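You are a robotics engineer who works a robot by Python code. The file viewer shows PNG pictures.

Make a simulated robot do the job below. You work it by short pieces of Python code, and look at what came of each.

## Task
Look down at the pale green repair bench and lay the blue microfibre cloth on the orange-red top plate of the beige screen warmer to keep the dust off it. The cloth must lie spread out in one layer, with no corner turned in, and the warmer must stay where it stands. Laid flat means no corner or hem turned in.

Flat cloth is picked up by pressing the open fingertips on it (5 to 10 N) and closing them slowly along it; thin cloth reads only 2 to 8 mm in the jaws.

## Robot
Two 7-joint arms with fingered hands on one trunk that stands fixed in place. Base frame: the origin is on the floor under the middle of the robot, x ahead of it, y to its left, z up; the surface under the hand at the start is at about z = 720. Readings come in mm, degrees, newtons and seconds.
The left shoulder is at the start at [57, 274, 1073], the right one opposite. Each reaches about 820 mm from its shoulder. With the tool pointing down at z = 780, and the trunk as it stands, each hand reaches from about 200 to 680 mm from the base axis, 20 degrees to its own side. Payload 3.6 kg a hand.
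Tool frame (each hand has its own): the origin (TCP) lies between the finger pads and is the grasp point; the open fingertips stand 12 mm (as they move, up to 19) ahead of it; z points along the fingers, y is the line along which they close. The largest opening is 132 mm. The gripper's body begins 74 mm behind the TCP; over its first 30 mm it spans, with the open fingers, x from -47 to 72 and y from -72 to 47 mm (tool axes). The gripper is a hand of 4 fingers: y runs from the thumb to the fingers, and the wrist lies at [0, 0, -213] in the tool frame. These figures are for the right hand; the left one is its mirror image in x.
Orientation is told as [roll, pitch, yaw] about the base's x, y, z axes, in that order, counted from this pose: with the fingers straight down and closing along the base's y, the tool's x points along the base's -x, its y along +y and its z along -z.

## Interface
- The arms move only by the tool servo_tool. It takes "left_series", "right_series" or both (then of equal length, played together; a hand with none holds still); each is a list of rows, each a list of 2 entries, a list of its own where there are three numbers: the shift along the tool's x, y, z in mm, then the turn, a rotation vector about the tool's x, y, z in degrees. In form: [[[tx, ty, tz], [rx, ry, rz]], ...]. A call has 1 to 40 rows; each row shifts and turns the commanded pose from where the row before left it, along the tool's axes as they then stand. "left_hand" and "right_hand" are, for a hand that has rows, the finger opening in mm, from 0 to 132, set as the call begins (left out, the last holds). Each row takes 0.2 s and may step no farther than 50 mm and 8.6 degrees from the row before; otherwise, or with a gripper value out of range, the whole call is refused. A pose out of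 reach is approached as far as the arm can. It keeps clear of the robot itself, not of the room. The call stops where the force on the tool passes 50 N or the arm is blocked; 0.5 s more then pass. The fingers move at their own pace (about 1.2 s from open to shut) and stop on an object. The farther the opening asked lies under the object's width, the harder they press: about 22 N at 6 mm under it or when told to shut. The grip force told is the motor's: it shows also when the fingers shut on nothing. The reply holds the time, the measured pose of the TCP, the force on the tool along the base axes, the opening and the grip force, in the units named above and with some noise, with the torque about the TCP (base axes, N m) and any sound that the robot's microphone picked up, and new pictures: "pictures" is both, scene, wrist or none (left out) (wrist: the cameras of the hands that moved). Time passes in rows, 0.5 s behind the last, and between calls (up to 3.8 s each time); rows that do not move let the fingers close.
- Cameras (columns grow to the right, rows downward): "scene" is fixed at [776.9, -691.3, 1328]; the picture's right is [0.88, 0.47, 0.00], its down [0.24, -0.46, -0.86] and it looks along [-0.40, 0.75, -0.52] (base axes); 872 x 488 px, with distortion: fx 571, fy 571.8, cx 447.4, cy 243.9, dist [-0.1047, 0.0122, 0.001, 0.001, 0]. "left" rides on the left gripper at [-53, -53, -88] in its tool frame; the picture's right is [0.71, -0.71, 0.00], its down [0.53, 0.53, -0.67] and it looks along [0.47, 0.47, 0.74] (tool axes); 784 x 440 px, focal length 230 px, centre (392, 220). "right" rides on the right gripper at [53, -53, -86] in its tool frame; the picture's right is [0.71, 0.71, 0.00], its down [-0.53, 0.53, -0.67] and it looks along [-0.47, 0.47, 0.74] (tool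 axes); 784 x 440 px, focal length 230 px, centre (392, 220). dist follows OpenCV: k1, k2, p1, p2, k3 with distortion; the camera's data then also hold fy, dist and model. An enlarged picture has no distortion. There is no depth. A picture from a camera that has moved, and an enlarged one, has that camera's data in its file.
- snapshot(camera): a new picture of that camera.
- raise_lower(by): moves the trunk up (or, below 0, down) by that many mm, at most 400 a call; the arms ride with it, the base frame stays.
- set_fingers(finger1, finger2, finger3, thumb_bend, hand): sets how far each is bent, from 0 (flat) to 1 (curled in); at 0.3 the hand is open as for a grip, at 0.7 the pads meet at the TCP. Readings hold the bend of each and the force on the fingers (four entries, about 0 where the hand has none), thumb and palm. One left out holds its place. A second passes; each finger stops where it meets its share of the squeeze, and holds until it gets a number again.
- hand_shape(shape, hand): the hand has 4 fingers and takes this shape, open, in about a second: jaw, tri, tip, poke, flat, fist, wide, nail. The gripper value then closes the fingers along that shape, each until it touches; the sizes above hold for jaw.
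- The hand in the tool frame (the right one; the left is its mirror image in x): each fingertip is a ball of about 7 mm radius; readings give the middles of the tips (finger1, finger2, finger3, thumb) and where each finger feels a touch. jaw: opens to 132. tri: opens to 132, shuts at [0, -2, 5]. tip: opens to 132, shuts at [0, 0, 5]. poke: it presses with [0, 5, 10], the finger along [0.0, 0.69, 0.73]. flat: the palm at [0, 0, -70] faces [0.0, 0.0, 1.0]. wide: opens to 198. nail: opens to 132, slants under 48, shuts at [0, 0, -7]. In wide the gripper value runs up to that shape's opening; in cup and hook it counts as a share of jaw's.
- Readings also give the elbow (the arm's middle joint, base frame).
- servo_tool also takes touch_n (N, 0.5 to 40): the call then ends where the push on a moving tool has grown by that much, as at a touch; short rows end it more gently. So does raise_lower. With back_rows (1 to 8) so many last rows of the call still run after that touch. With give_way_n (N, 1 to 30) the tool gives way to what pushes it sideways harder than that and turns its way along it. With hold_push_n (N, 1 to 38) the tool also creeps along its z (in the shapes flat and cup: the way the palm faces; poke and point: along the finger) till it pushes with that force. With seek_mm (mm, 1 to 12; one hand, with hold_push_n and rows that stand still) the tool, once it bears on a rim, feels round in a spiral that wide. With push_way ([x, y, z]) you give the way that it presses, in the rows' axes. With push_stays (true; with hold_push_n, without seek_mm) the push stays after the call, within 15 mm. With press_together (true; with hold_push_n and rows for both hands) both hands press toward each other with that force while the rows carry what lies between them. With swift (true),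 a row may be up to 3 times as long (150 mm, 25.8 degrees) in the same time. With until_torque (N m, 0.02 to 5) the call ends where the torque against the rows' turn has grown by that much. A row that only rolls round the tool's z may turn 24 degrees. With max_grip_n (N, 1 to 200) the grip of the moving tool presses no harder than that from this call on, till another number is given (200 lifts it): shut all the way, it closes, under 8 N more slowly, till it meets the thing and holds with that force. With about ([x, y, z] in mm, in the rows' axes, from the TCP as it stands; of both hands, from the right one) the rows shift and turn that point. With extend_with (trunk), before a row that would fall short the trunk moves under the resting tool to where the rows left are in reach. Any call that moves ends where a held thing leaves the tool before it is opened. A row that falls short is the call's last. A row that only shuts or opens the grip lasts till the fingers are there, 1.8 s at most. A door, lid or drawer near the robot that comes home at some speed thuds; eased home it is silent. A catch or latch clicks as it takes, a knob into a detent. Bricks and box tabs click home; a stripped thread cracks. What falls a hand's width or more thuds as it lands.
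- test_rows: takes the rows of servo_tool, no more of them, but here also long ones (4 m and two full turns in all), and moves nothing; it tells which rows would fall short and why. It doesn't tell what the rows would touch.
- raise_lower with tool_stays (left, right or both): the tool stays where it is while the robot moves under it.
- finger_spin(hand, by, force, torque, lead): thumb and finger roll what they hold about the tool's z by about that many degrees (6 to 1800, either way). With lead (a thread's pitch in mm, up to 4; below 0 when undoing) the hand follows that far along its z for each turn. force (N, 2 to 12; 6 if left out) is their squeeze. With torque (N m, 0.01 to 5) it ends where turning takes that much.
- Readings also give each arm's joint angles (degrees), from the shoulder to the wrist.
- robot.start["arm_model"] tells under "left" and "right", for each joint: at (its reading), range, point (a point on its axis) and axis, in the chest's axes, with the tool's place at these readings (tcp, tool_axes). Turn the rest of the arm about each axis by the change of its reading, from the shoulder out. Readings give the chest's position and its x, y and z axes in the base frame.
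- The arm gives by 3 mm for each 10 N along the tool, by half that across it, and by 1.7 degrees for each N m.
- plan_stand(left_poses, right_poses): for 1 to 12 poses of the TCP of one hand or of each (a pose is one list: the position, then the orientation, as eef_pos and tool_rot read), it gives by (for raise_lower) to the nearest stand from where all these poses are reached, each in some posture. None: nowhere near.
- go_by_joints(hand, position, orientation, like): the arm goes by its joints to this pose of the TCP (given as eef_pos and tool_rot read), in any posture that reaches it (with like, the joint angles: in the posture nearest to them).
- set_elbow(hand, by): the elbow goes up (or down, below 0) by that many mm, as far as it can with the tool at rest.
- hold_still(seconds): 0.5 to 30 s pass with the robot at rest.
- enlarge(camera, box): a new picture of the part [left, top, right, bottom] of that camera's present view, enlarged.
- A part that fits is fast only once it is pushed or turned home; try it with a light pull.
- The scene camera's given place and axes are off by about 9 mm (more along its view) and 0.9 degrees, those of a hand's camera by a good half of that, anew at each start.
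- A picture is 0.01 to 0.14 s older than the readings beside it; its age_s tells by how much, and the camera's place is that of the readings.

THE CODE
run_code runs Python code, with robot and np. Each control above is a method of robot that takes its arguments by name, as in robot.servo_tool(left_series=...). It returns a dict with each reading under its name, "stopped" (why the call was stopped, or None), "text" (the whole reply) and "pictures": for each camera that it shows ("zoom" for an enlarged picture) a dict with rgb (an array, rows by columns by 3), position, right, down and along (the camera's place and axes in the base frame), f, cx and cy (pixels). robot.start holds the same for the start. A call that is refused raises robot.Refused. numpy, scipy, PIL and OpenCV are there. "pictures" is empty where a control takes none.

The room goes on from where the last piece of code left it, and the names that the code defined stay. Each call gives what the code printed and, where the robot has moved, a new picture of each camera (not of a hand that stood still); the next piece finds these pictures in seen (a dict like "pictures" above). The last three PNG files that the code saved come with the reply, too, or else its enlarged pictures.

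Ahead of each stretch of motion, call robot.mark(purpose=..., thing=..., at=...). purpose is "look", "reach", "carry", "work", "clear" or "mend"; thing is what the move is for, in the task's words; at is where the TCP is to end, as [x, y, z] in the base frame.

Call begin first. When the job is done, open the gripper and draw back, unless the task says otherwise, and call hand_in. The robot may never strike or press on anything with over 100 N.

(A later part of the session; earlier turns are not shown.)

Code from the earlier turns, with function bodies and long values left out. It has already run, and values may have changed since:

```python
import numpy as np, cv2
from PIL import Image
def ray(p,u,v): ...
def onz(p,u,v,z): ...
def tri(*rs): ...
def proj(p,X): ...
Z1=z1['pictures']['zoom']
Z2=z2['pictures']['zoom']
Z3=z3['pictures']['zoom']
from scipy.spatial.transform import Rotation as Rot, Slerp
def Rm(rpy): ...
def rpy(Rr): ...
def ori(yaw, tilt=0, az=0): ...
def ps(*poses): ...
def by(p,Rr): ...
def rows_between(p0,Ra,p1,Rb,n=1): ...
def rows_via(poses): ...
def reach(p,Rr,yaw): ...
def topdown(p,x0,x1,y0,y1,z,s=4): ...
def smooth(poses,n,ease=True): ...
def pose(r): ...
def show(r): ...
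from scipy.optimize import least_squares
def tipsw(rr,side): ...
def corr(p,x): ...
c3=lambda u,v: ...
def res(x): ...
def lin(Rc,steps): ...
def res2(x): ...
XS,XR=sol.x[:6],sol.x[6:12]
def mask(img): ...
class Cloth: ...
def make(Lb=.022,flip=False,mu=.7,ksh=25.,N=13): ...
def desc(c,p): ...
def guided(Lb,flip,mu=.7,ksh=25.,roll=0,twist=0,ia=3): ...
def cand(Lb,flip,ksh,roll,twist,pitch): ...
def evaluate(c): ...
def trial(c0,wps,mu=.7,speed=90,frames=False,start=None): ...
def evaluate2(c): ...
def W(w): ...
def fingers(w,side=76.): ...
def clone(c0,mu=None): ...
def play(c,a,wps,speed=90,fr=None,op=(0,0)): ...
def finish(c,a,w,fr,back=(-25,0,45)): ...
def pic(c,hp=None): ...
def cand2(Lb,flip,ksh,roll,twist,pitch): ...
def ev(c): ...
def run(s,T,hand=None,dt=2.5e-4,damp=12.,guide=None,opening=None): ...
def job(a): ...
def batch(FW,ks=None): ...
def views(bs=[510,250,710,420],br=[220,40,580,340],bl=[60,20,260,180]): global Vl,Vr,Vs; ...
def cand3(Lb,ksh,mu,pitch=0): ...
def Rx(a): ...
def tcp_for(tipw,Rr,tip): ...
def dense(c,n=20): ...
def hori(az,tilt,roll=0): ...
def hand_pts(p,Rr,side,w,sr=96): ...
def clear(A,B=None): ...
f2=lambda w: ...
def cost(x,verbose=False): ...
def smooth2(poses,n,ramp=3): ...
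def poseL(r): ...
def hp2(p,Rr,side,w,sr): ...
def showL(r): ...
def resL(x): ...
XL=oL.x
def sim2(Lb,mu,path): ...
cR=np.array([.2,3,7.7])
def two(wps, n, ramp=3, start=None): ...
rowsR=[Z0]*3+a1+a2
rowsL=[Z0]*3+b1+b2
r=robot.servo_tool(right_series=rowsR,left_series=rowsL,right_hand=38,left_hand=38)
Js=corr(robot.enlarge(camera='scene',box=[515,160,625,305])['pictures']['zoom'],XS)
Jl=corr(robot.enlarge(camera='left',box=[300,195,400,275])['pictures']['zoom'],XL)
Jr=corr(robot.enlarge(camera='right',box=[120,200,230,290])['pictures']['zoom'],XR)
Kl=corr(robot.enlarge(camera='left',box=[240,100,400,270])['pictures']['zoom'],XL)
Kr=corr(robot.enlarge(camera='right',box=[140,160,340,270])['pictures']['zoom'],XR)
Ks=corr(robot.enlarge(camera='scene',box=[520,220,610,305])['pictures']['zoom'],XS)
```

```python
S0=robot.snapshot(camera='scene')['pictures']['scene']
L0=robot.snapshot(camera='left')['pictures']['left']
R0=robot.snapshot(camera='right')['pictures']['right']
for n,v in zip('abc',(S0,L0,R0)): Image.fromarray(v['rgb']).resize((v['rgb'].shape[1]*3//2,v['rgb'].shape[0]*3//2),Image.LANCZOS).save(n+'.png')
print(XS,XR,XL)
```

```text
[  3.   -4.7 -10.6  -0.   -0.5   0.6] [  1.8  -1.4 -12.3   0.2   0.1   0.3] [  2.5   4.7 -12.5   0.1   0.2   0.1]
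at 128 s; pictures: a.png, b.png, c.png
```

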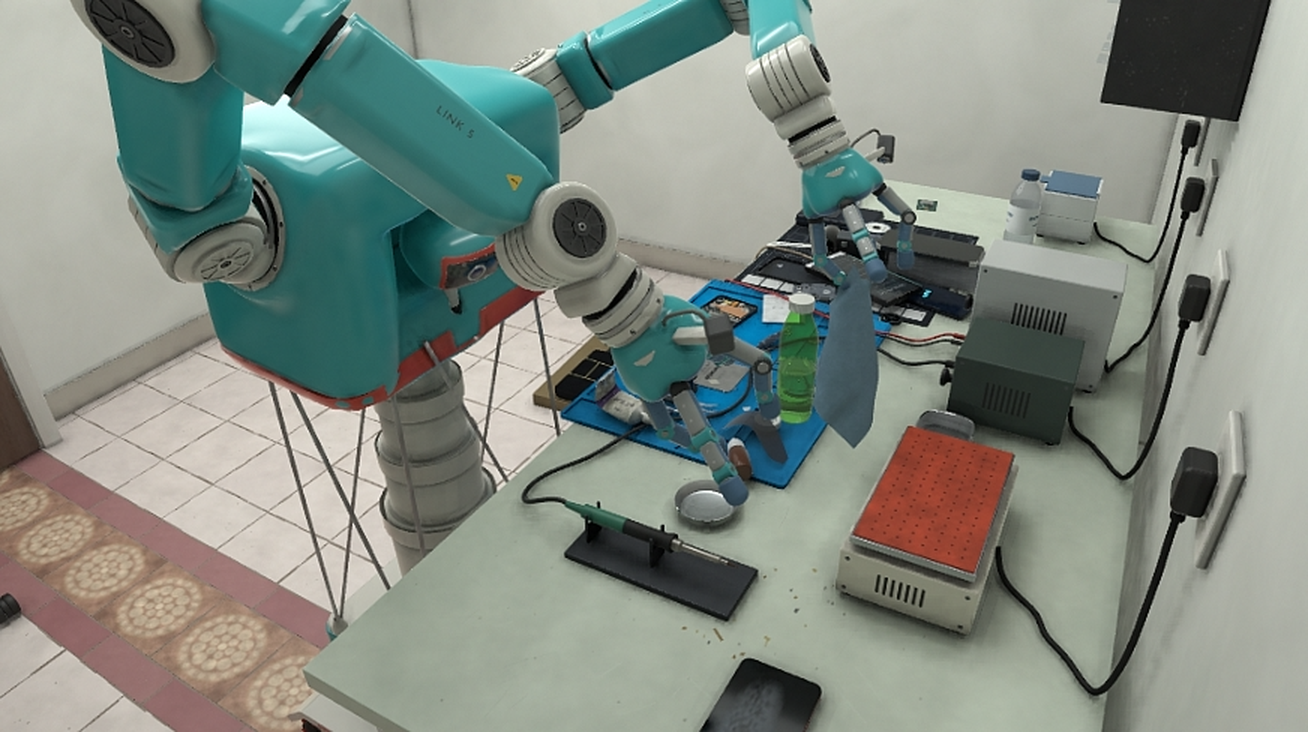

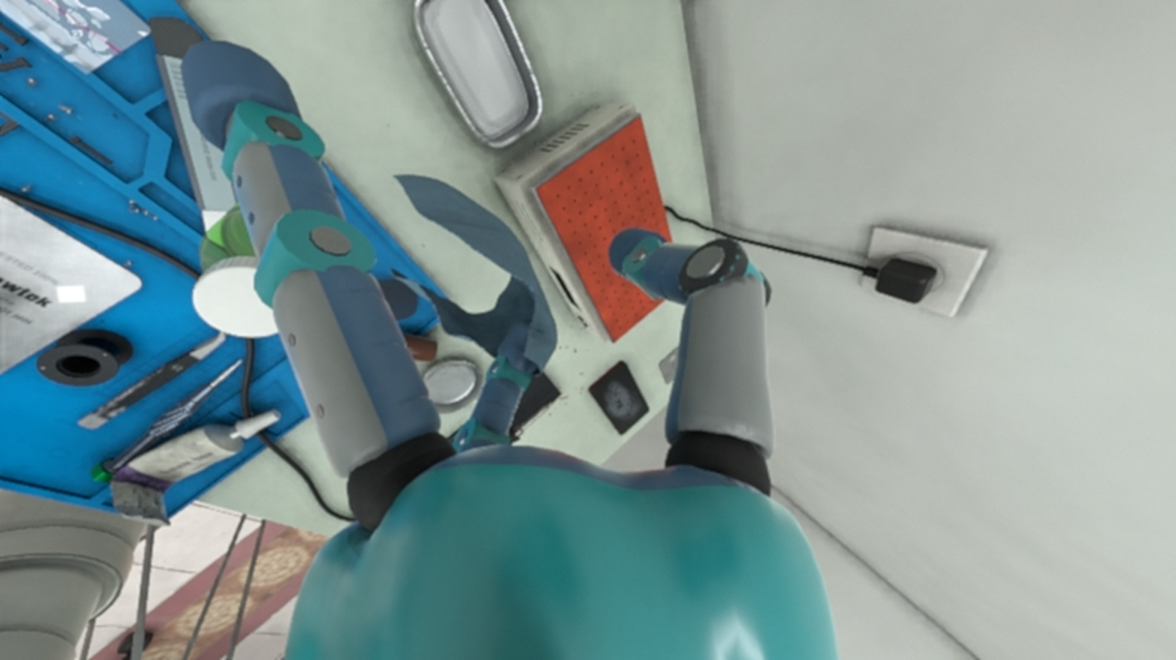

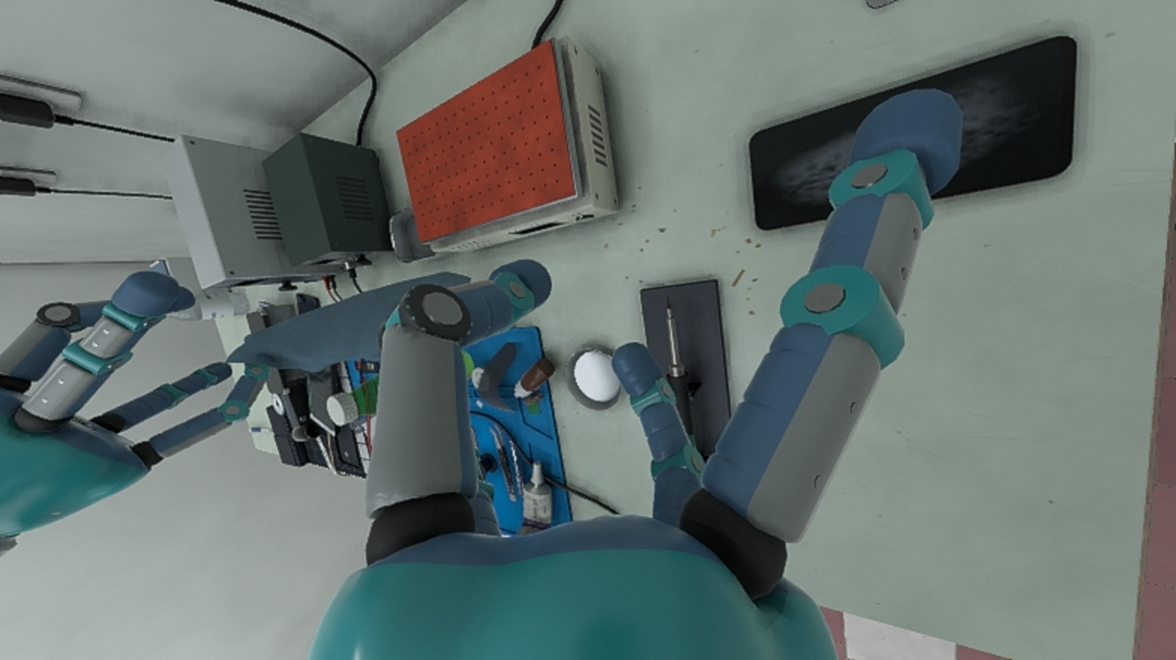

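```python
Ks=corr(robot.enlarge(camera='scene',box=[490,160,650,310])['pictures']['zoom'],XS)
Kl=corr(robot.enlarge(camera='left',box=[230,100,430,280])['pictures']['zoom'],XL)
Kr=corr(robot.enlarge(camera='right',box=[130,140,350,290])['pictures']['zoom'],XR)
def gam(im,g=0.6): return (255*(im/255.)**g).astype(np.uint8)
for n,v in zip('abc',(Ks,Kl,Kr)): Image.fromarray(gam(v['rgb'])).save(n+'.png'); print(v['rgb'].shape)
```

```text
(487, 872, 3)
(440, 784, 3)
(440, 784, 3)
at 128 s; pictures: a.png, b.png, c.png
```

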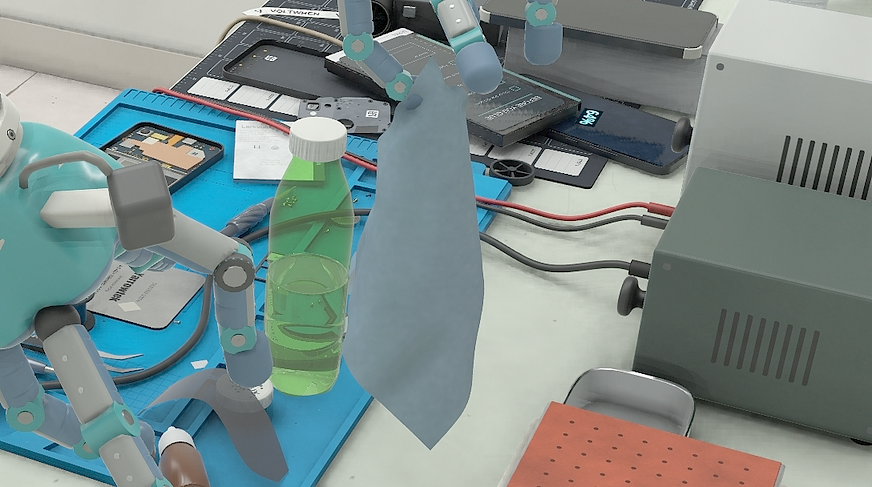

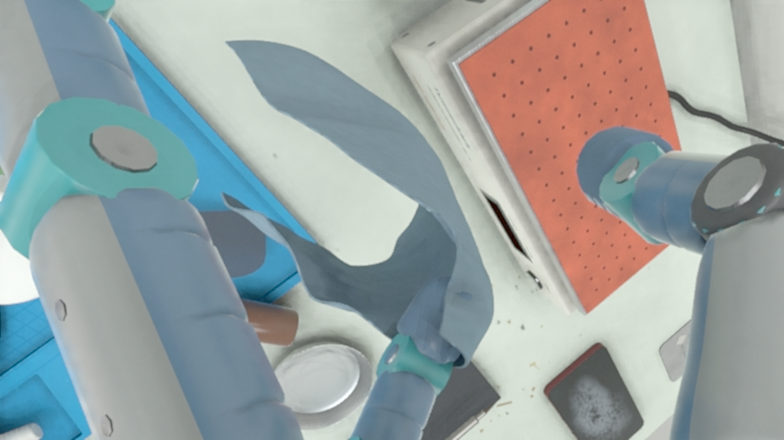

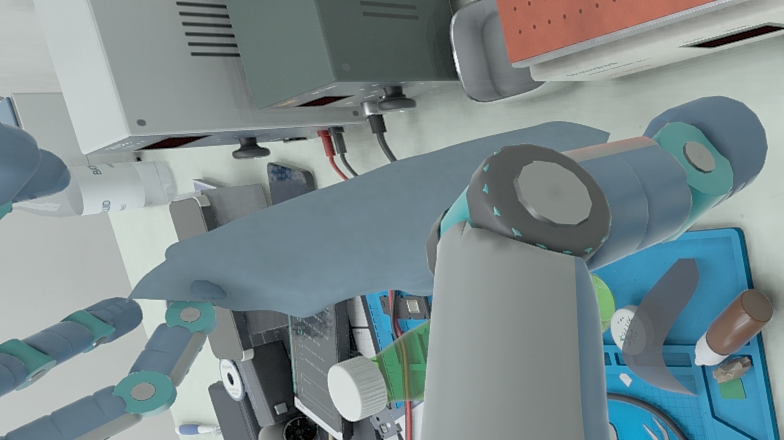

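```python
print('tips L',np.round(tipsw(r,'left'),1))
print('bottom',tri(ray(Ks,431,449),ray(Kr,611,134)))
top=tri(ray(Ks,432,58),ray(Kr,129,297));print('topcorner',top, proj(Kl,top[0]))
pk=tri(ray(Ks,413,101),ray(Kr,207,290));print('poke',pk,proj(Kl,pk[0]))
kb=tri(ray(Ks,467,92),ray(Kr,168,245));print('bump',kb,proj(Kl,kb[0]))
for nm,(u,v) in (('A',(226,42)),('B',(222,194))):
    for z in (860,840,830,820,810,800):
        X=onz(Kl,u,v,z);print(nm,np.round(X),'d top',round(np.linalg.norm(X-top[0])),'d bot',round(np.linalg.norm(X-tri(ray(Ks,431,449),ray(Kr,611,134))[0])),'Ks',np.round(proj(Ks,X)),'Kr',np.round(proj(Kr,X)))
Z1=corr(robot.enlarge(camera='left',box=[310,185,390,265])['pictures']['zoom'],XL)
Z2=corr(robot.enlarge(camera='right',box=[140,205,210,265])['pictures']['zoom'],XR)
Z3=corr(robot.enlarge(camera='scene',box=[525,165,605,215])['pictures']['zoom'],XS)
for n,v in zip('abc',(Z1,Z2,Z3)): Image.fromarray(gam(v['rgb'])).save(n+'.png')
```

```text
Traceback (most recent call last):
  File "code95", line 1, in <module>
    print('tips L',np.round(tipsw(r,'left'),1))
                            ~~~~~^^^^^^^^^^
  File "code11", line 5, in tipsw
    p=np.array(rr[side+'_eef_pos']);Rc=Rm(rr[side+'_tool_rot'])
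                                       ~~^^^^^^^^^^^^^^^^^^^^^^
  File "code4", line 4, in Rm
    def Rm(rpy): return Rot.from_euler('xyz',rpy,degrees=True).as_matrix()@R0
                        ~~~~~~~~~~~~~~~~~~~~~~~~~~~~~~~~~~~~~~~~~~~~~~~~~~^~~
ValueError: matmul: Input operand 1 does not have enough dimensions (has 0, gufunc core with signature (n?,k),(k,m?)->(n?,m?) requires 1)
at 128 s; pictures: none, as the robot has not moved
```

```python
R0=np.diag([-1.,1.,-1.])
print(rpy(hori(-8,33,-30)))
print('tips L',np.round(tipsw(r,'left'),1))
bot=tri(ray(Ks,431,449),ray(Kr,611,134));print('bottom',bot,proj(Kl,bot[0]))
top=tri(ray(Ks,432,58),ray(Kr,129,297));print('topcorner',top, proj(Kl,top[0]))
pk=tri(ray(Ks,413,101),ray(Kr,207,290));print('poke',pk,proj(Kl,pk[0]))
kb=tri(ray(Ks,467,92),ray(Kr,168,245));print('bump',kb,proj(Kl,kb[0]))
for nm,(u,v) in (('A',(226,42)),('B',(222,194))):
    for z in (860,840,830,820,810,800):
        X=onz(Kl,u,v,z);print(nm,np.round(X),'d top',round(np.linalg.norm(X-top[0])),'d bot',round(np.linalg.norm(X-bot[0])),'Ks',np.round(proj(Ks,X)),'Kr',np.round(proj(Kr,X)))
Q1=corr(robot.enlarge(camera='left',box=[310,185,390,265])['pictures']['zoom'],XL)
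Q2=corr(robot.enlarge(camera='right',box=[140,205,210,265])['pictures']['zoom'],XR)
Q3=corr(robot.enlarge(camera='scene',box=[525,165,605,215])['pictures']['zoom'],XS)
for n,v in zip('abc',(Q1,Q2,Q3)): Image.fromarray(gam(v['rgb'])).save(n+'.png')
```

```text
[-29.4  15.8 107.8]
tips L [[550.3 202.8 944.9]
 [566.3 103.8 946. ]
 [607.9  27.6 996.6]
 [608.  124.5 970.3]]
bottom (array([597.5,  46.9, 780.5]), [2.392152563039175, 2.3921525630391502]) [428.9 193.8]
topcorner (array([557.8, 123.6, 956.9]), [1.1802728891872625, 1.1802728891873973]) [415.4 295.1]
poke (array([555.2, 106.8, 940. ]), [1.2885877740987308, 1.2885877740986473]) [417.4 313.3]
bump (array([575.1, 129.7, 940. ]), [0.649517224251202, 0.6495172242510798]) [434.8 201.3]
A [561. 167. 860.] d top 106 d bot 148 Ks [447. 196.] Kr [348. 244.]
A [562. 164. 840.] d top 124 d bot 136 Ks [442. 231.] Kr [390. 236.]
A [562. 162. 830.] d top 133 d bot 131 Ks [440. 248.] Kr [410. 232.]
A [562. 161. 820.] d top 142 d bot 126 Ks [437. 265.] Kr [429. 228.]
A [562. 160. 810.] d top 151 d bot 122 Ks [435. 282.] Kr [447. 224.]
A [562. 158. 800.] d top 161 d bot 118 Ks [433. 299.] Kr [464. 221.]
B [530. 133. 860.] d top 101 d bot 135 Ks [371. 211.] Kr [397. 299.]
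B [527. 126. 840.] d top 121 d bot 122 Ks [359. 247.] Kr [444. 293.]
B [526. 123. 830.] d top 131 d bot 116 Ks [353. 265.] Kr [466. 291.]
B [525. 120. 820.] d top 141 d bot 111 Ks [347. 284.] Kr [487. 288.]
B [523. 117. 810.] d top 151 d bot 106 Ks [341. 301.] Kr [507. 286.]
B [522. 114. 800.] d top 161 d bot 103 Ks [335. 319.] Kr [527. 283.]
at 128 s; pictures: a.png, b.png, c.png
```

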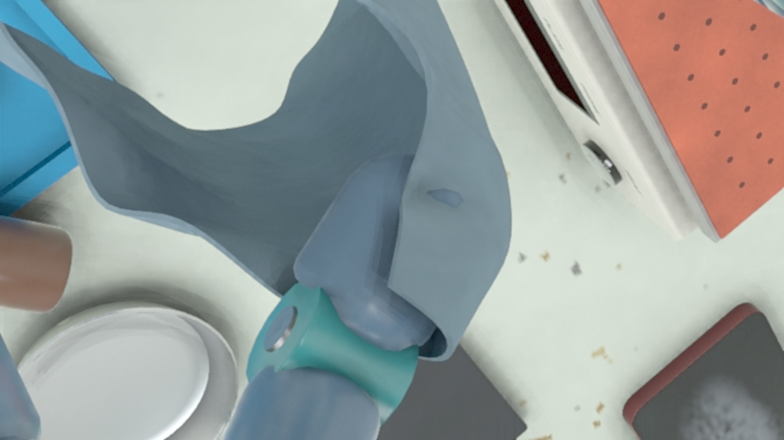

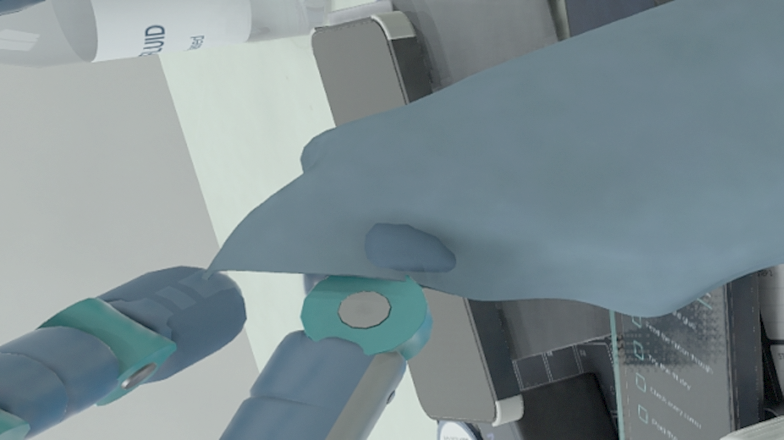

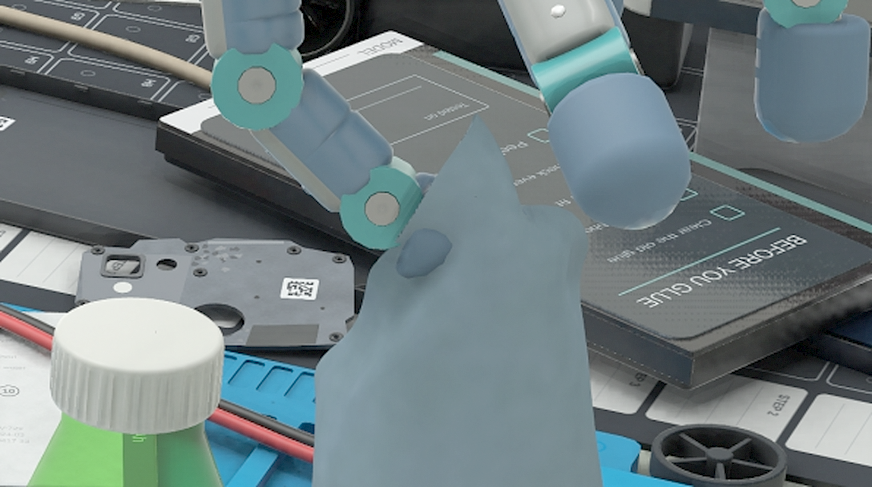

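```python
import types
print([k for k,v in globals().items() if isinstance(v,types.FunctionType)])
am=robot.start['arm_model']
import json
print(json.dumps(am,default=lambda o:np.array(o).tolist())[:3500])
```

```text
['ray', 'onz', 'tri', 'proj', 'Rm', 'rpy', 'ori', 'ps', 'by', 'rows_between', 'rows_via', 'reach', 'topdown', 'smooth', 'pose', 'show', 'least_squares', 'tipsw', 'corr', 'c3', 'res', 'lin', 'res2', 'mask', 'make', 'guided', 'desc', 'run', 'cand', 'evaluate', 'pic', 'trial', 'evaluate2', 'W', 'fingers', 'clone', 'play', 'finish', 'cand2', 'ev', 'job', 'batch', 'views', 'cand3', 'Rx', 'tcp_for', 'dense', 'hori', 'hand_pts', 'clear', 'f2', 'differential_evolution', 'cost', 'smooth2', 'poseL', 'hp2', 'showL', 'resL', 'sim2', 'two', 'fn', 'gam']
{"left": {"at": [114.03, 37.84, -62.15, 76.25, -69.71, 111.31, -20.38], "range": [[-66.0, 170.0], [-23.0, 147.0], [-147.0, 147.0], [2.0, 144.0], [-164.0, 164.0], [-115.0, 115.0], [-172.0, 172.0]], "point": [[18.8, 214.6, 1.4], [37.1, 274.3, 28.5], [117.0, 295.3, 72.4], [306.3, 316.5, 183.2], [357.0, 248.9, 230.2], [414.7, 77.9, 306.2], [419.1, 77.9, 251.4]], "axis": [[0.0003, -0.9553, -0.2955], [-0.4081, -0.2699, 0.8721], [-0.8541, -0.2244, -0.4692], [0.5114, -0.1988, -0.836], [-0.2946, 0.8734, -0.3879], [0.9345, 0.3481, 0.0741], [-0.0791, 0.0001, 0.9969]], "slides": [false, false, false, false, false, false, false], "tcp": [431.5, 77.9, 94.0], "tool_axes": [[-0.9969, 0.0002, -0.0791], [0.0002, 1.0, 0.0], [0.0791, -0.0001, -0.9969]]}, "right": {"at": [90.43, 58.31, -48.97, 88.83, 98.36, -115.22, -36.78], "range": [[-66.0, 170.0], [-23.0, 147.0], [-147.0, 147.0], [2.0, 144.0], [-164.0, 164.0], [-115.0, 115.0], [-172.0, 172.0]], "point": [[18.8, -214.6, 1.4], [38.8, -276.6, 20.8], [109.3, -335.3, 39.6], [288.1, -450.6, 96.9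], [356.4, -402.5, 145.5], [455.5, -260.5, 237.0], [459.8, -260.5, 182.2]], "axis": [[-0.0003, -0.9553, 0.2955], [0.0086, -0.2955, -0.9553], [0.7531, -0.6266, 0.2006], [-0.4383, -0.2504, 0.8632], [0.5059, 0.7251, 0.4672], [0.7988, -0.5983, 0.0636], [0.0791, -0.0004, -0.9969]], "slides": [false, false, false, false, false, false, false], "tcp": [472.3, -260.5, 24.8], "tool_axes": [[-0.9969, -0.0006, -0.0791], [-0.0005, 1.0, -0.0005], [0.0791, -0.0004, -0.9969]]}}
at 128 s; pictures: none, as the robot has not moved
```

```python
def fk(side,q,rr=None,full=False):
    rr=rr or r
    m=am[side];T=np.eye(3);t=np.zeros(3);P=[]
    for i in range(7):
        a=np.array(m['axis'][i]);p=np.array(m['point'][i])
        P.append(T@p+t)
        Ri=Rot.from_rotvec(a/np.linalg.norm(a)*np.radians(q[i]-m['at'][i])).as_matrix()
        t=T@(p-Ri@p)+t;T=T@Ri
    C=np.array(rr['chest axes']).T;c=np.array(rr['chest position'])
    U,_,Vt=np.linalg.svd(C@T@np.array(m['tool_axes']).T)
    pos=C@(T@np.array(m['tcp'])+t)+c
    if full: return pos,U@Vt,np.array([C@p+c for p in P])
    return pos,U@Vt
for s_ in ('left','right'):
    p,Rr,P=fk(s_,r[s_+'_joint angles'],full=True);print(np.round(p,1),np.round(rpy(Rr),1),np.round(P))
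def ik(side,p,Rr,q0,wq=0.02):
    lo,hi=np.array(am[side]['range']).T
    q0=np.clip(np.array(q0,float),lo+1e-3,hi-1e-3)
    def f(q):
        a,B=fk(side,q);return np.r_[a-p,4*Rot.from_matrix(Rr.T@B).as_rotvec(degrees=True),wq*(q-q0)]
    s=least_squares(f,q0,bounds=(lo,hi));return s.x,np.linalg.norm(s.fun[:6])
for az in (0,15,30,45):
  for z in (930,1000,1060):
    Rg=hori(az,95,90)
    q,e=ik('right',np.array([600,-40,z]),Rg,r['right_joint angles'])
    print(az,z,np.round(q),round(e,1),np.round(fk('right',q,full=True)[2][3]))
print(np.round(hori(0,90,90),2))
```

```text
[582.  115.  964.9] [-29.5  15.7 107.9] [[  39.  214. 1033.]
 [  59.  274. 1059.]
 [ 133.  311. 1103.]
 [ 320.  374. 1199.]
 [ 384.  302. 1190.]
 [ 467.  131. 1143.]
 [ 497.  127. 1097.]]
[ 555.6 -171.1  937.9] [-39.6  -1.9 118. ] [[  39. -215. 1033.]
 [  54. -272. 1066.]
 [ 107. -303. 1137.]
 [ 255. -365. 1288.]
 [ 330. -328. 1239.]
 [ 439. -240. 1102.]
 [ 469. -222. 1060.]]
0 930 [  83.   28.  -89.  101.  164.   93. -164.] 0.0 [ 367. -316.  996.]
0 1000 [  84.   31.  -80.  105.  164.   92. -172.] 11.6 [ 367. -328. 1008.]
0 1060 [  88.   33.  -78.  106.  164.   91. -172.] 32.6 [ 368. -332. 1033.]
15 930 [  96.   35. -106.  107.  164.   80. -146.] 0.0 [ 367. -337. 1068.]
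15 1000 [  81.   40.  -77.  111.  164.   73. -172.] 2.3 [ 354. -380. 1013.]
15 1060 [  85.   42.  -75.  112.  164.   72. -172.] 23.4 [ 355. -383. 1034.]
30 930 [ 105.   39. -121.  107.  152.   68. -127.] 0.0 [ 360. -344. 1115.]
30 1000 [ 117.   42. -124.  111.  159.   65. -124.] 0.0 [ 339. -340. 1182.]
30 1060 [ 128.   44. -127.  113.  164.   60. -120.] 1.3 [ 313. -338. 1232.]
45 930 [ 101.   45. -119.  102.  129.   53. -113.] 0.0 [ 351. -381. 1105.]
45 1000 [ 112.   49. -121.  106.  135.   49. -111.] 0.0 [ 334. -384. 1162.]
45 1060 [ 121.   51. -123.  108.  139.   45. -108.] 0.0 [ 313. -385. 1205.]
[[-0.  0.  1.]
 [ 0.  1.  0.]
 [-1.  0. -0.]]
at 128 s; pictures: none, as the robot has not moved
```

```python
Rz=lambda a:Rot.from_euler('z',a,degrees=True).as_matrix()
pL0,RL0=poseL(r);pR0,RR0=pose(r)
for turn in (35,45,55):
    RL1=Rz(turn)@RL0;pL1=np.array([660,-5,1075.])
    q,e=ik('left',pL1,RL1,r['left_joint angles'])
    Bexp=pL1+Rz(turn)@np.array([-44,14,-132.])
    Rg=hori(35,100,90);pg=Bexp+Rg[:,2]*(15-8)
    qr,er=ik('right',pg,Rg,r['right_joint angles'])
    print(turn,np.round(q),round(e,1),np.round(fk('left',q,full=True)[2][3]),'B',np.round(Bexp),np.round(qr),round(er,1))
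    for w,sr in ((40,96),(0,80)):
        print('  ',clear(hand_pts(pg,Rg,'right',w,sr),hand_pts(pL1,RL1,'left',0,80))[:3])
```

```text
35 [124.  -1. -91.  11. -89.  87.  92.] 19.2 [ 306.  108. 1157.] B [616. -19. 943.] [ 101.   37. -116.   98.  143.   63. -123.] 0.0
   [(30.6, 'RL', 'side-1', 'f2'), (42.7, 'R', 'side+1', 'plate'), (58.9, 'R', 'side+1', 'body')]
   [(37.9, 'RL', 'side-1', 'f2'), (59.3, 'R', 'side+1', 'plate'), (68.1, 'R', 'cam', 'iron')]
45 [124.  -1. -91.  11. -92.  90. 101.] 32.2 [ 305.  104. 1155.] B [619. -26. 943.] [ 101.   38. -116.   97.  142.   62. -122.] 0.0
   [(32.3, 'RL', 'side-1', 'f2'), (42.1, 'R', 'side+1', 'plate'), (58.7, 'R', 'side+1', 'body')]
   [(38.1, 'RL', 'side-1', 'f2'), (59.1, 'R', 'side+1', 'plate'), (68.7, 'R', 'cam', 'iron')]
55 [124.  -2. -92.  11. -93.  93. 110.] 46.1 [ 303.  102. 1153.] B [623. -33. 943.] [ 101.   39. -117.   97.  141.   62. -121.] 0.0
   [(33.8, 'RL', 'side-1', 'f2'), (41.4, 'R', 'side+1', 'plate'), (58.6, 'R', 'side+1', 'body')]
   [(38.2, 'RL', 'side-1', 'f2'), (59.1, 'R', 'side+1', 'plate'), (69.5, 'R', 'cam', 'iron')]
at 128 s; pictures: none, as the robot has not moved
```

```python
turn=45
RL1=Rz(turn)@RL0;pL1=np.array([600,25,1060.])
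q,e=ik('left',pL1,RL1,r['left_joint angles']);print(np.round(q),round(e,1),np.round(fk('left',q,full=True)[2][3]))
Bexp=pL1+Rz(turn)@np.array([-44,14,-132.]);print(Bexp)
Rg=hori(35,100,90);pg=Bexp+Rg[:,2]*7;pre=Bexp-Rg[:,2]*55
for p_ in (pg,pre):
    qr,er=ik('right',p_,Rg,r['right_joint angles']);print(np.round(p_),np.round(qr),round(er,1),np.round(fk('right',qr,full=True)[2][3:6]))
    print('  ',clear(hand_pts(p_,Rg,'right',40,96),hand_pts(pL1,RL1,'left',0,80))[:4])
N=26;nw=8
rowsR,ptsR=smooth2([(pR0,RR0),(pre,Rg)],N-2,3)
rowsL,ptsL=smooth2([(pL0,RL0),(pL0+[6,-22,50],Rz(14)@RL0),(pL1,RL1)],N-nw,4)
zero=[[0,0,0],[0,0,0]]
rowsR=rowsR+[zero]*2;ptsR=ptsR+[ptsR[-1]]*2
rowsL=[zero]*nw+rowsL;ptsL=[ptsL[0]]*nw+ptsL
print(sorted(c for a,b in zip(ptsR,ptsL) for c in clear(hand_pts(*a,'right',40,96),hand_pts(*b,'left',0,80)))[:3])
t=robot.test_rows(left_series=rowsL,right_series=rowsR);print(t['text'])
```

```text
[127.  13. -97.  44. -83.  93. 118.] 0.0 [ 319.  171. 1202.]
[559.    3.8 928. ]
[565.   8. 929.] [ 100.   34. -115.  107.  146.   73. -131.] 0.0 [[ 368. -328. 1084.]
 [ 396. -260. 1022.]
 [ 393. -113.  892.]]
   [(32.3, 'RL', 'side-1', 'f2'), (54.8, 'R', 'cam', 'iron'), (68.2, 'R', 'side+1', 'plate'), (72.7, 'R', 'side+1', 'body')]
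[515. -27. 918.] [  97.   40. -117.  119.  141.   80. -135.] 0.0 [[ 361. -362. 1075.]
 [ 374. -293. 1009.]
 [ 343. -148.  881.]]
   [(41.3, 'R', 'cam', 'iron'), (73.1, 'R', 'side+1', 'mat'), (73.3, 'R', 'side+1', 'dish'), (80.9, 'RL', 'side-1', 'f2')]
[(41.3, 'R', 'cam', 'iron'), (41.3, 'R', 'cam', 'iron'), (41.3, 'R', 'cam', 'iron')]
every row is in reach
left fingertips at the last pose, as now bent (base frame): [[514.0, 65.0, 1043.0], [595.0, 5.0, 1045.0], [678.0, -20.0, 1095.0], [610.0, 49.0, 1069.0]]
right fingertips at the last pose, as now bent (base frame): [[522.0, -23.0, 822.0], [505.0, -3.0, 919.0], [497.0, -39.0, 1008.0], [534.0, -45.0, 919.0]]
at 128 s; pictures: scene
```

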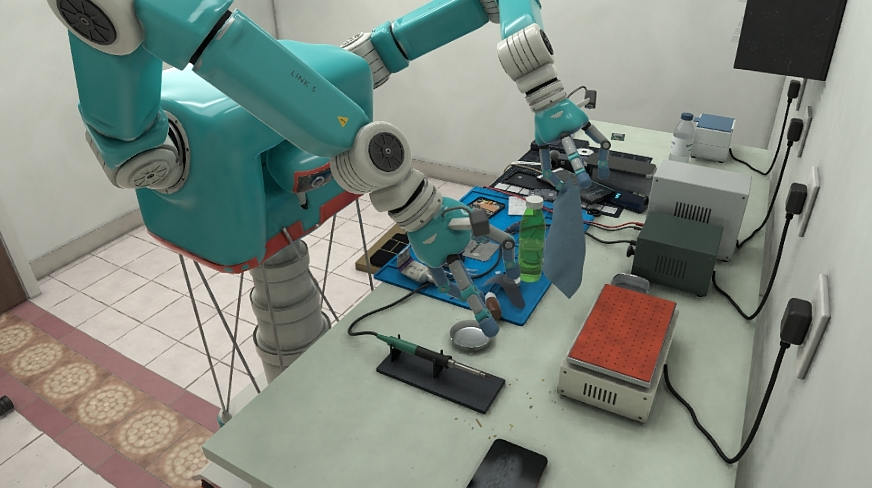

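```python
pL1=np.array([597,25,1075.]);Bexp=pL1+Rz(turn)@np.array([-44,14,-132.]);pre=Bexp-Rg[:,2]*55
print(ik('left',pL1,RL1,r['left_joint angles']))
N=27;nw=9
rowsR,ptsR=smooth2([(pR0,RR0),(pre,Rg)],N-1,4)
rowsL,ptsL=smooth2([(pL0,RL0),(pL0+[5,-22,55],Rz(14)@RL0),(pL1,RL1)],N-nw,4)
rowsR=[zero]+rowsR;rowsL=[zero]*nw+rowsL
t=robot.test_rows(left_series=rowsL,right_series=rowsR);print(t['text'][:60])
assert t['text'].startswith('every row')
robot.mark(purpose='mend',thing='blue microfibre cloth (lift it and bring the other hand to its next corner)',at=pL1.tolist())
r=robot.servo_tool(left_series=rowsL,right_series=rowsR,left_hand=0,right_hand=44,max_grip_n=8)
show(r);showL(r)
```

```text
(array([128.4,  13.2, -96.2,  41.9, -82.9,  94.7, 116.8]), np.float64(0.027914498697980638))
every row is in reach
left fingertips at the last pose, as n
stopped None t 135.5
  eef_pos [512.6, -26.0, 932.7]
  tool_rot [-176.7, -80.2, -148.4]
  wrist_force [0.0, 0.1, -0.6]
  wrist_torque [0.0, 0.02, -0.02]
  grip_width 44.2
  grip_force 0.0
  finger forces [0.0, 0.1, 0.0, 0.0, 0.1, 0.0]
  fingertips [[96.1, -0.3, -9.0], [0.1, 28.2, 5.5], [-92.2, 0.0, -5.7], [-0.4, -27.8, 5.3]]
  joint angles [36.8, 30.8, -46.6, 121.1, -29.4, -37.1, -23.5]
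  elbow [231.8, -400.4, 807.9]
  L eef_pos [596.3, 25.9, 1075.4]
  L tool_rot [-29.3, 15.6, 152.8]
  L wrist_force [0.9, -0.8, 0.5]
  L grip_width 0.0
  L grip_force 8.4
  L fingertips [[-84.7, -0.2, -0.6], [0.5, 3.3, 9.2], [75.3, 0.4, 4.5], [0.6, -4.4, 7.2]]
  L joint angles [129.5, 13.3, -97.8, 41.8, -80.9, 94.4, 116.4]
  L elbow [310.6, 164.1, 1210.5]
at 136 s; pictures: scene, right, left
```

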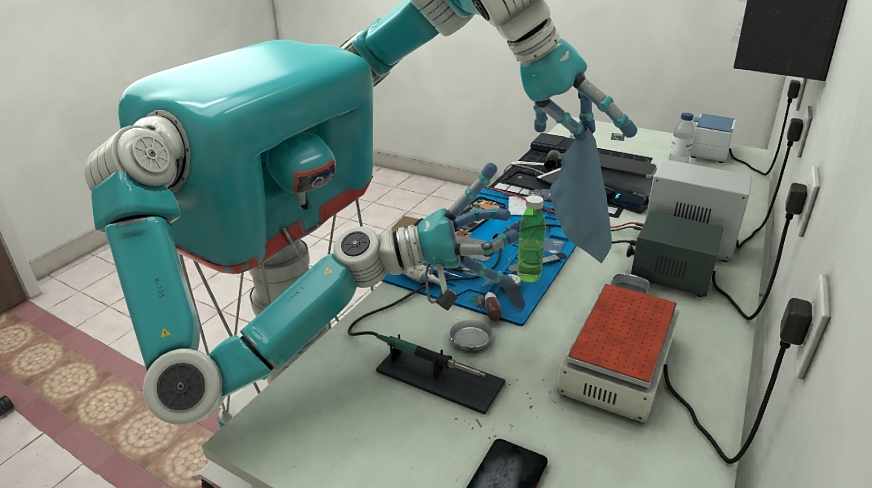

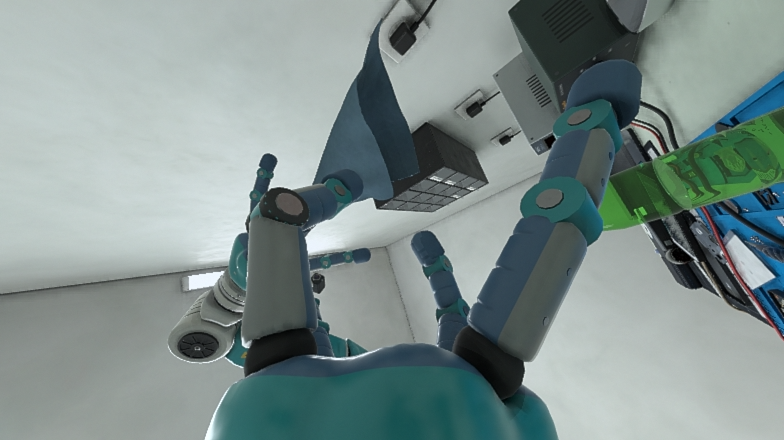

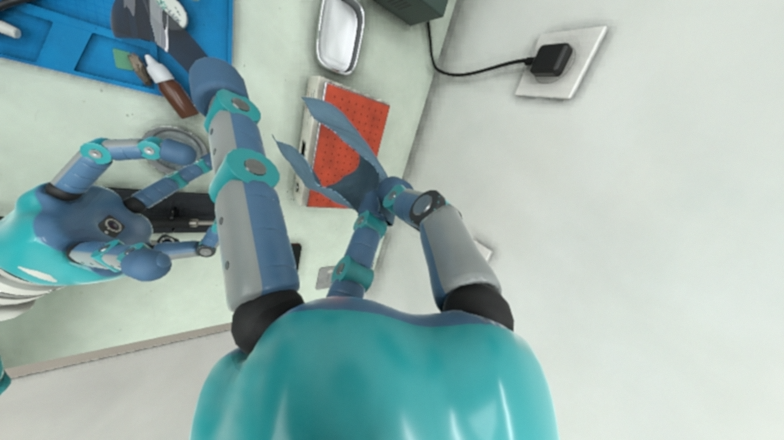

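```python
def zoom3(bs,br,bl,g=0.7):
    global Ks,Kr,Kl
    Ks=corr(robot.enlarge(camera='scene',box=bs)['pictures']['zoom'],XS)
    Kr=corr(robot.enlarge(camera='right',box=br)['pictures']['zoom'],XR)
    Kl=corr(robot.enlarge(camera='left',box=bl)['pictures']['zoom'],XL)
    for n,v in zip('abc',(Ks,Kr,Kl)): Image.fromarray(gam(v['rgb'],g)).save(n+'.png')
zoom3([460,110,660,280],[260,0,500,270],[150,80,430,250])
for s_ in ('right','left'):
    for X in tipsw(r,s_): print(s_,np.round(X,1),np.round(proj(Ks,X)),np.round(proj(Kr,X)),np.round(proj(Kl,X)))
```

```text
right [519.4 -22.8 836.5] [286. 488.] [731. 140.] [209. 205.]
right [500.9   0.3 933.3] [278. 306.] [458. 386.] [130. 203.]
right [ 494.6  -37.4 1022.6] [242. 173.] [262. 475.] [ 51. 475.]
right [532.7 -45.9 934.3] [300. 357.] [343. 302.] [249. 343.]
left [ 523.5   63.2 1053.2] [377.  57.] [366. 412.] [226.  21.]
left [ 599.8   25.9 1066.3] [505.  79.] [288. 323.] [628. 316.]
left [ 662.6   -6.1 1091.7] [632.  69.] [213. 259.] [828. 469.]
left [ 601.2   31.7 1071.6] [512.  65.] [291. 325.] [652. 302.]
at 136 s; pictures: a.png, b.png, c.png
```

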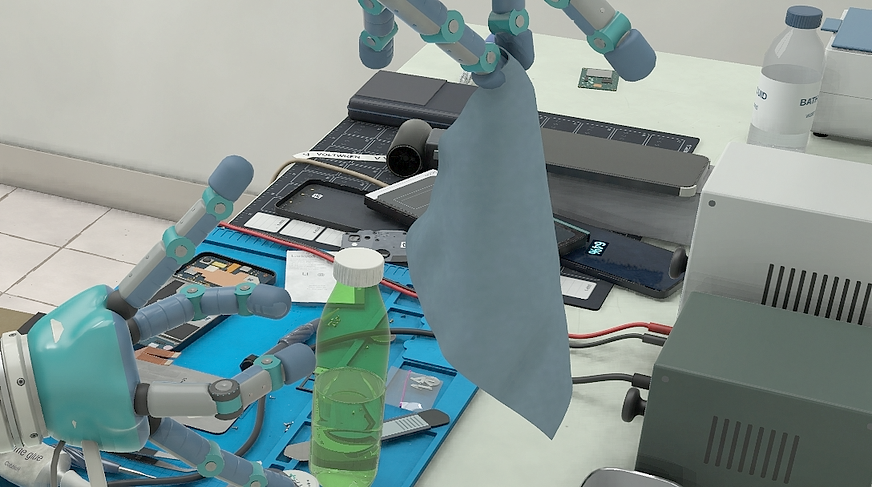

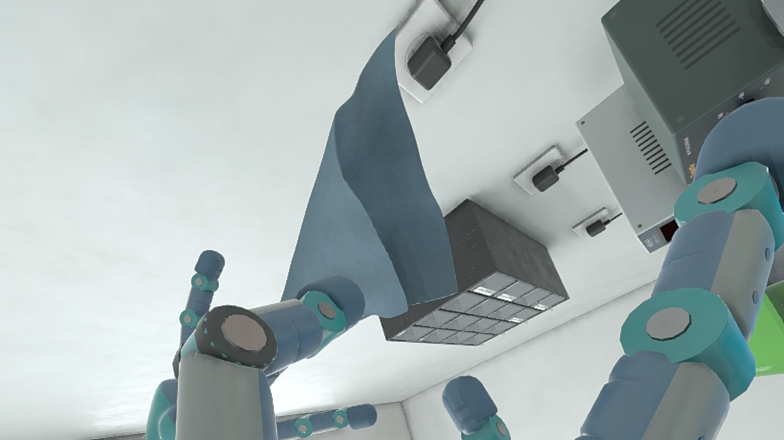

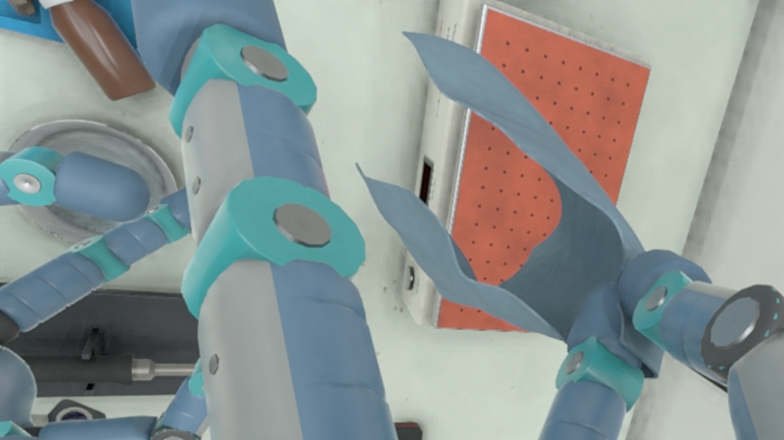

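```python
B=tri(ray(Kl,357,163),ray(Kr,408,311));print('B',B,proj(Ks,B[0]))
A=tri(ray(Kl,403,32),ray(Kr,456,293));print('A',A,proj(Ks,A[0]))
bt=tri(ray(Ks,552,439),ray(Kr,396,28));print('bot',bt,proj(Kl,bt[0]))
def curve3(c1,pts1,c2,pts2):
    pts2=np.array(pts2,float);dn=np.vstack([np.linspace(pts2[i],pts2[i+1],30) for i in range(len(pts2)-1)])
    r2=[ray(c2,*p) for p in dn];out=[]
    for p in pts1:
        r1=ray(c1,*p);ts=[tri(r1,q) for q in r2];i=int(np.argmin([t[1][0] for t in ts]));out.append(ts[i][0]);print(p,np.round(ts[i][0],1),round(ts[i][1][0],1),np.round(dn[i]))
    return np.array(out)
print('upper hem')
hu=curve3(Ks,[(407,238),(411,226),(427,212),(436,180),(439,150),(447,130),(461,115)],Kl,[(357,163),(363,176),(385,217),(412,255),(440,295),(480,310),(520,330),(565,340)])
print('lower hem')
hl=curve3(Ks,[(407,255),(415,285),(428,320),(445,358),(480,386),(520,413)],Kr,[(408,311),(402,285),(385,245),(365,210),(345,180),(336,140),(336,115),(355,90),(370,60),(396,28)])
im=Image.fromarray(gam(Ks['rgb'],.7)).crop((360,100,600,460)).resize((720,1080),Image.LANCZOS);im.save('a.png')
im=Image.fromarray(gam(Kr['rgb'],.6)).crop((280,150,500,370)).resize((880,880),Image.LANCZOS);im.save('b.png')
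```

```text
B (array([556.5,  31.6, 966.7]), [0.4687288921281636, 0.46872889212807173]) [403.9 246.3]
A (array([567.6,  71.1, 955.6]), [0.12012715217255256, 0.1201271521725106]) [446.9 239.6]
bot (array([652.5,  -5.4, 897.7]), [0.1985768595150617, 0.1985768595150532]) [535.4 247.9]
upper hem
(407, 238) [559.3  26.5 974.3] 0.0 [368. 186.]
(411, 226) [562.8  20.3 984.4] 0.0 [385. 217.]
(427, 212) [ 574.5    6.4 1000.5] 0.0 [432. 284.]
(436, 180) [ 577.1    7.8 1017.4] 0.1 [458. 302.]
(439, 150) [ 575.8   12.  1031.2] 0.0 [470. 306.]
(447, 130) [ 578.3   13.6 1041.3] 0.0 [494. 317.]
(461, 115) [ 584.3   13.7 1050. ] 0.0 [529. 332.]
lower hem
(407, 255) [559.6  28.6 963.7] 0.1 [406. 302.]
(415, 285) [568.9  16.3 954.3] 0.0 [397. 274.]
(428, 320) [582.3  -0.3 945.4] 0.0 [378. 233.]
(445, 358) [598.5 -20.5 938.2] 0.0 [345. 179.]
(480, 386) [618.3 -24.9 929.9] 0.0 [336. 124.]
(520, 413) [637.2 -15.6 914.6] 0.1 [363.  73.]
at 136 s; pictures: a.png, b.png
```

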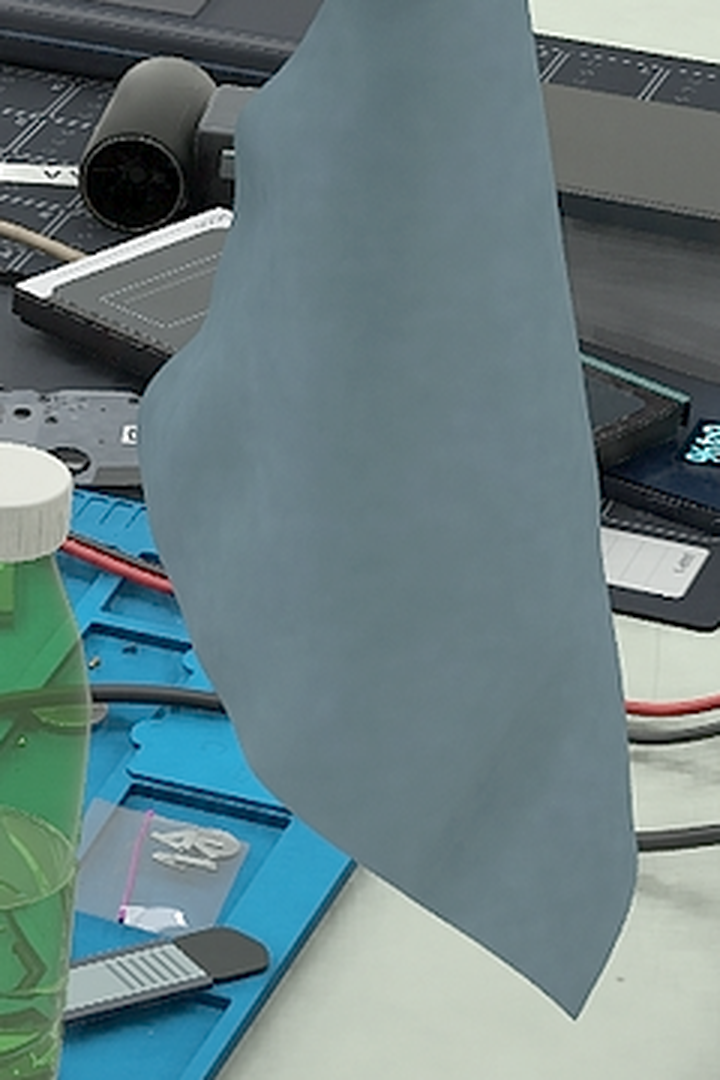

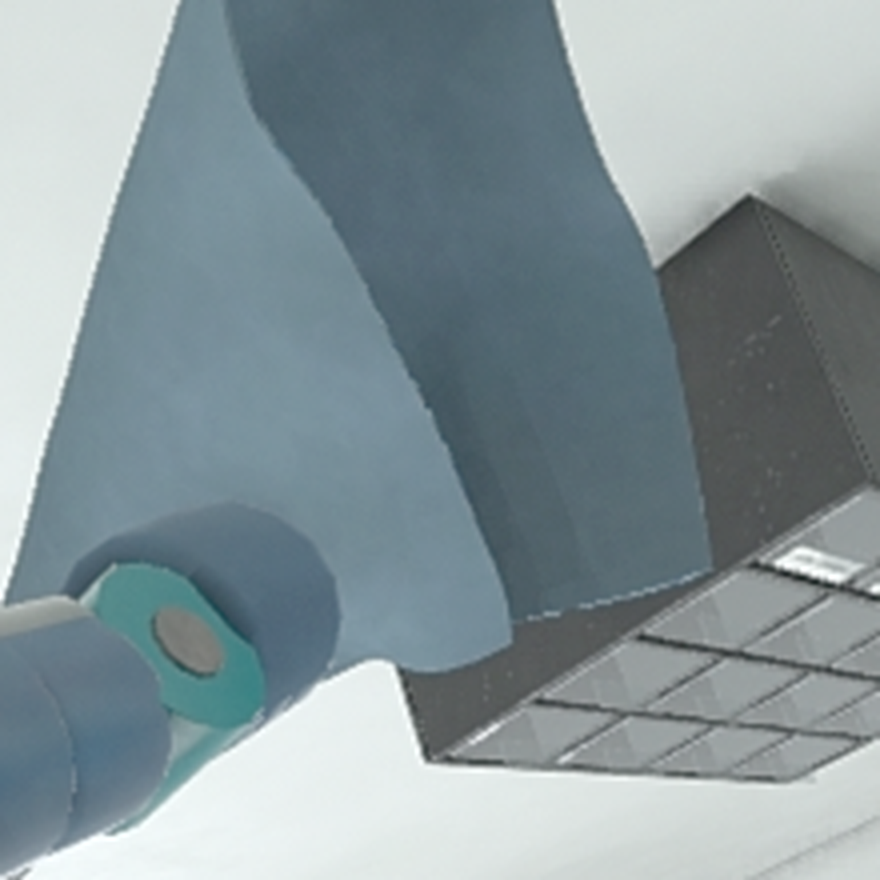

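```python
pL0,RL0=poseL(r);pR0,RR0=pose(r)
Bc=B[0];dg=np.array([0.60,-0.78,0.18]);Pg=Bc+17*dg;print('pinch target',Pg,Pg-pL0)
for turn in (30,40,50):
  for dtilt in (0,):
    for pL1 in ([560,50,1070],[540,60,1065],[560,80,1060],[530,40,1050]):
        pL1=np.array(pL1,float);RL1=Rz(turn)@RL0
        q,e=ik('left',pL1,RL1,r['left_joint angles'])
        P1=pL1+Rz(turn)@(Pg-pL0);az=-52+turn+25
        Rg=hori(az,100,90);pg=tcp_for(P1,Rg,cR)
        qr,er=ik('right',pg,Rg,r['right_joint angles'])
        print(turn,pL1,np.round(q),round(e,1),'| az',az,np.round(pg),np.round(qr),round(er,1),np.round(fk('right',qr,full=True)[2][3]),clear(hand_pts(pg,Rg,'right',0,80),hand_pts(pL1,RL1,'left',0,80))[:1])
for roll in (-30,-45):
    RL1=Rz(15)@RL0@Rz(roll);q,e=ik('left',np.array([590,30,1070.]),RL1,r['left_joint angles']);print(roll,np.round(q),e)
```

```text
pinch target [566.7  18.3 969.7] [ -29.6   -7.6 -105.7]
30 [ 560.   50. 1070.] [ 128.    7. -101.   31.  -78.  110.  137.] 0.0 | az 3 [531.  25. 963.] [ 44.   0. -50. 104. -55. -72. -30.] 0.0 [ 248. -234.  796.] [(13.8, 'RL', 'side-1', 'side-1')]
30 [ 540.   60. 1065.] [ 131.   15. -101.   48.  -74.  107.  146.] 0.0 | az 3 [511.  35. 958.] [ 42.  -1. -52. 105. -58. -73. -31.] 0.0 [ 237. -225.  789.] [(13.8, 'RL', 'side-1', 'side-1')]
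30 [ 560.   80. 1060.] [ 129.   16. -102.   46.  -76.  106.  143.] 0.0 | az 3 [531.  55. 953.] [ 45.  -3. -52.  98. -58. -72. -26.] 0.0 [ 249. -212.  802.] [(13.8, 'RL', 'side-1', 'side-1')]
30 [ 530.   40. 1050.] [ 130.   13. -101.   49.  -73.  107.  149.] 0.0 | az 3 [501.  15. 943.] [ 38.   1. -53. 109. -59. -72. -30.] 0.0 [ 222. -244.  775.] [(13.8, 'RL', 'side-1', 'side-1')]
40 [ 560.   50. 1070.] [ 126.   -2. -103.   11.  -79.  115.  135.] 7.3 | az 13 [535.  21. 963.] [ 43.   8. -48. 110. -45. -63. -30.] 0.0 [ 254. -274.  797.] [(13.8, 'RL', 'side-1', 'side-1')]
40 [ 540.   60. 1065.] [ 128.    9. -101.   35.  -74.  114.  149.] 0.0 | az 13 [515.  31. 958.] [ 41.   6. -51. 111. -48. -64. -31.] 0.0 [ 243. -265.  788.] [(13.8, 'RL', 'side-1', 'side-1')]
40 [ 560.   80. 1060.] [ 126.    9. -102.   31.  -77.  112.  144.] 0.0 | az 13 [535.  51. 953.] [ 44.   3. -50. 104. -49. -62. -27.] 0.0 [ 253. -249.  798.] [(13.8, 'RL', 'side-1', 'side-1')]
40 [ 530.   40. 1050.] [ 128.    7. -101.   36.  -73.  113.  152.] 0.0 | az 13 [505.  11. 943.] [ 37.   9. -51. 115. -49. -63. -30.] 0.0 [ 227. -284.  776.] [(13.8, 'RL', 'side-1', 'side-1')]
50 [ 560.   50. 1070.] [ 128.   -3. -129.   11.  -52.  115.  142.] 20.8 | az 23 [541.  17. 963.] [ 44.  16. -47. 113. -35. -53. -28.] 0.0 [ 264. -315.  808.] [(13.8, 'RL', 'side-1', 'side-1')]
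50 [ 540.   60. 1065.] [ 130.   -3. -147.   14.  -33.  115.  142.] 3.4 | az 23 [521.  27. 958.] [ 42.  14. -49. 114. -38. -55. -29.] 0.0 [ 254. -306.  798.] [(13.8, 'RL', 'side-1', 'side-1')]
50 [ 560.   80. 1060.] [ 126.   -1. -133.   12.  -49.  115.  140.] 6.3 | az 23 [541.  47. 953.] [ 44.  11. -49. 107. -39. -52. -27.] 0.0 [ 262. -288.  804.] [(13.8, 'RL', 'side-1', 'side-1')]
50 [ 530.   40. 1050.] [ 130.   -6. -146.   14.  -32.  115.  145.] 2.6 | az 23 [511.   7. 943.] [ 38.  17. -49. 118. -39. -53. -28.] 0.0 [ 237. -326.  787.] [(13.8, 'RL', 'side-1', 'side-1')]
-30 [ 128.    3. -100.   23.  -81.  102.  150.] 0.009091258348381495
-45 [ 126.   -7. -101.    2.  -83.  104.  154.] 0.7946984487529823
at 136 s; pictures: none, as the robot has not moved
```

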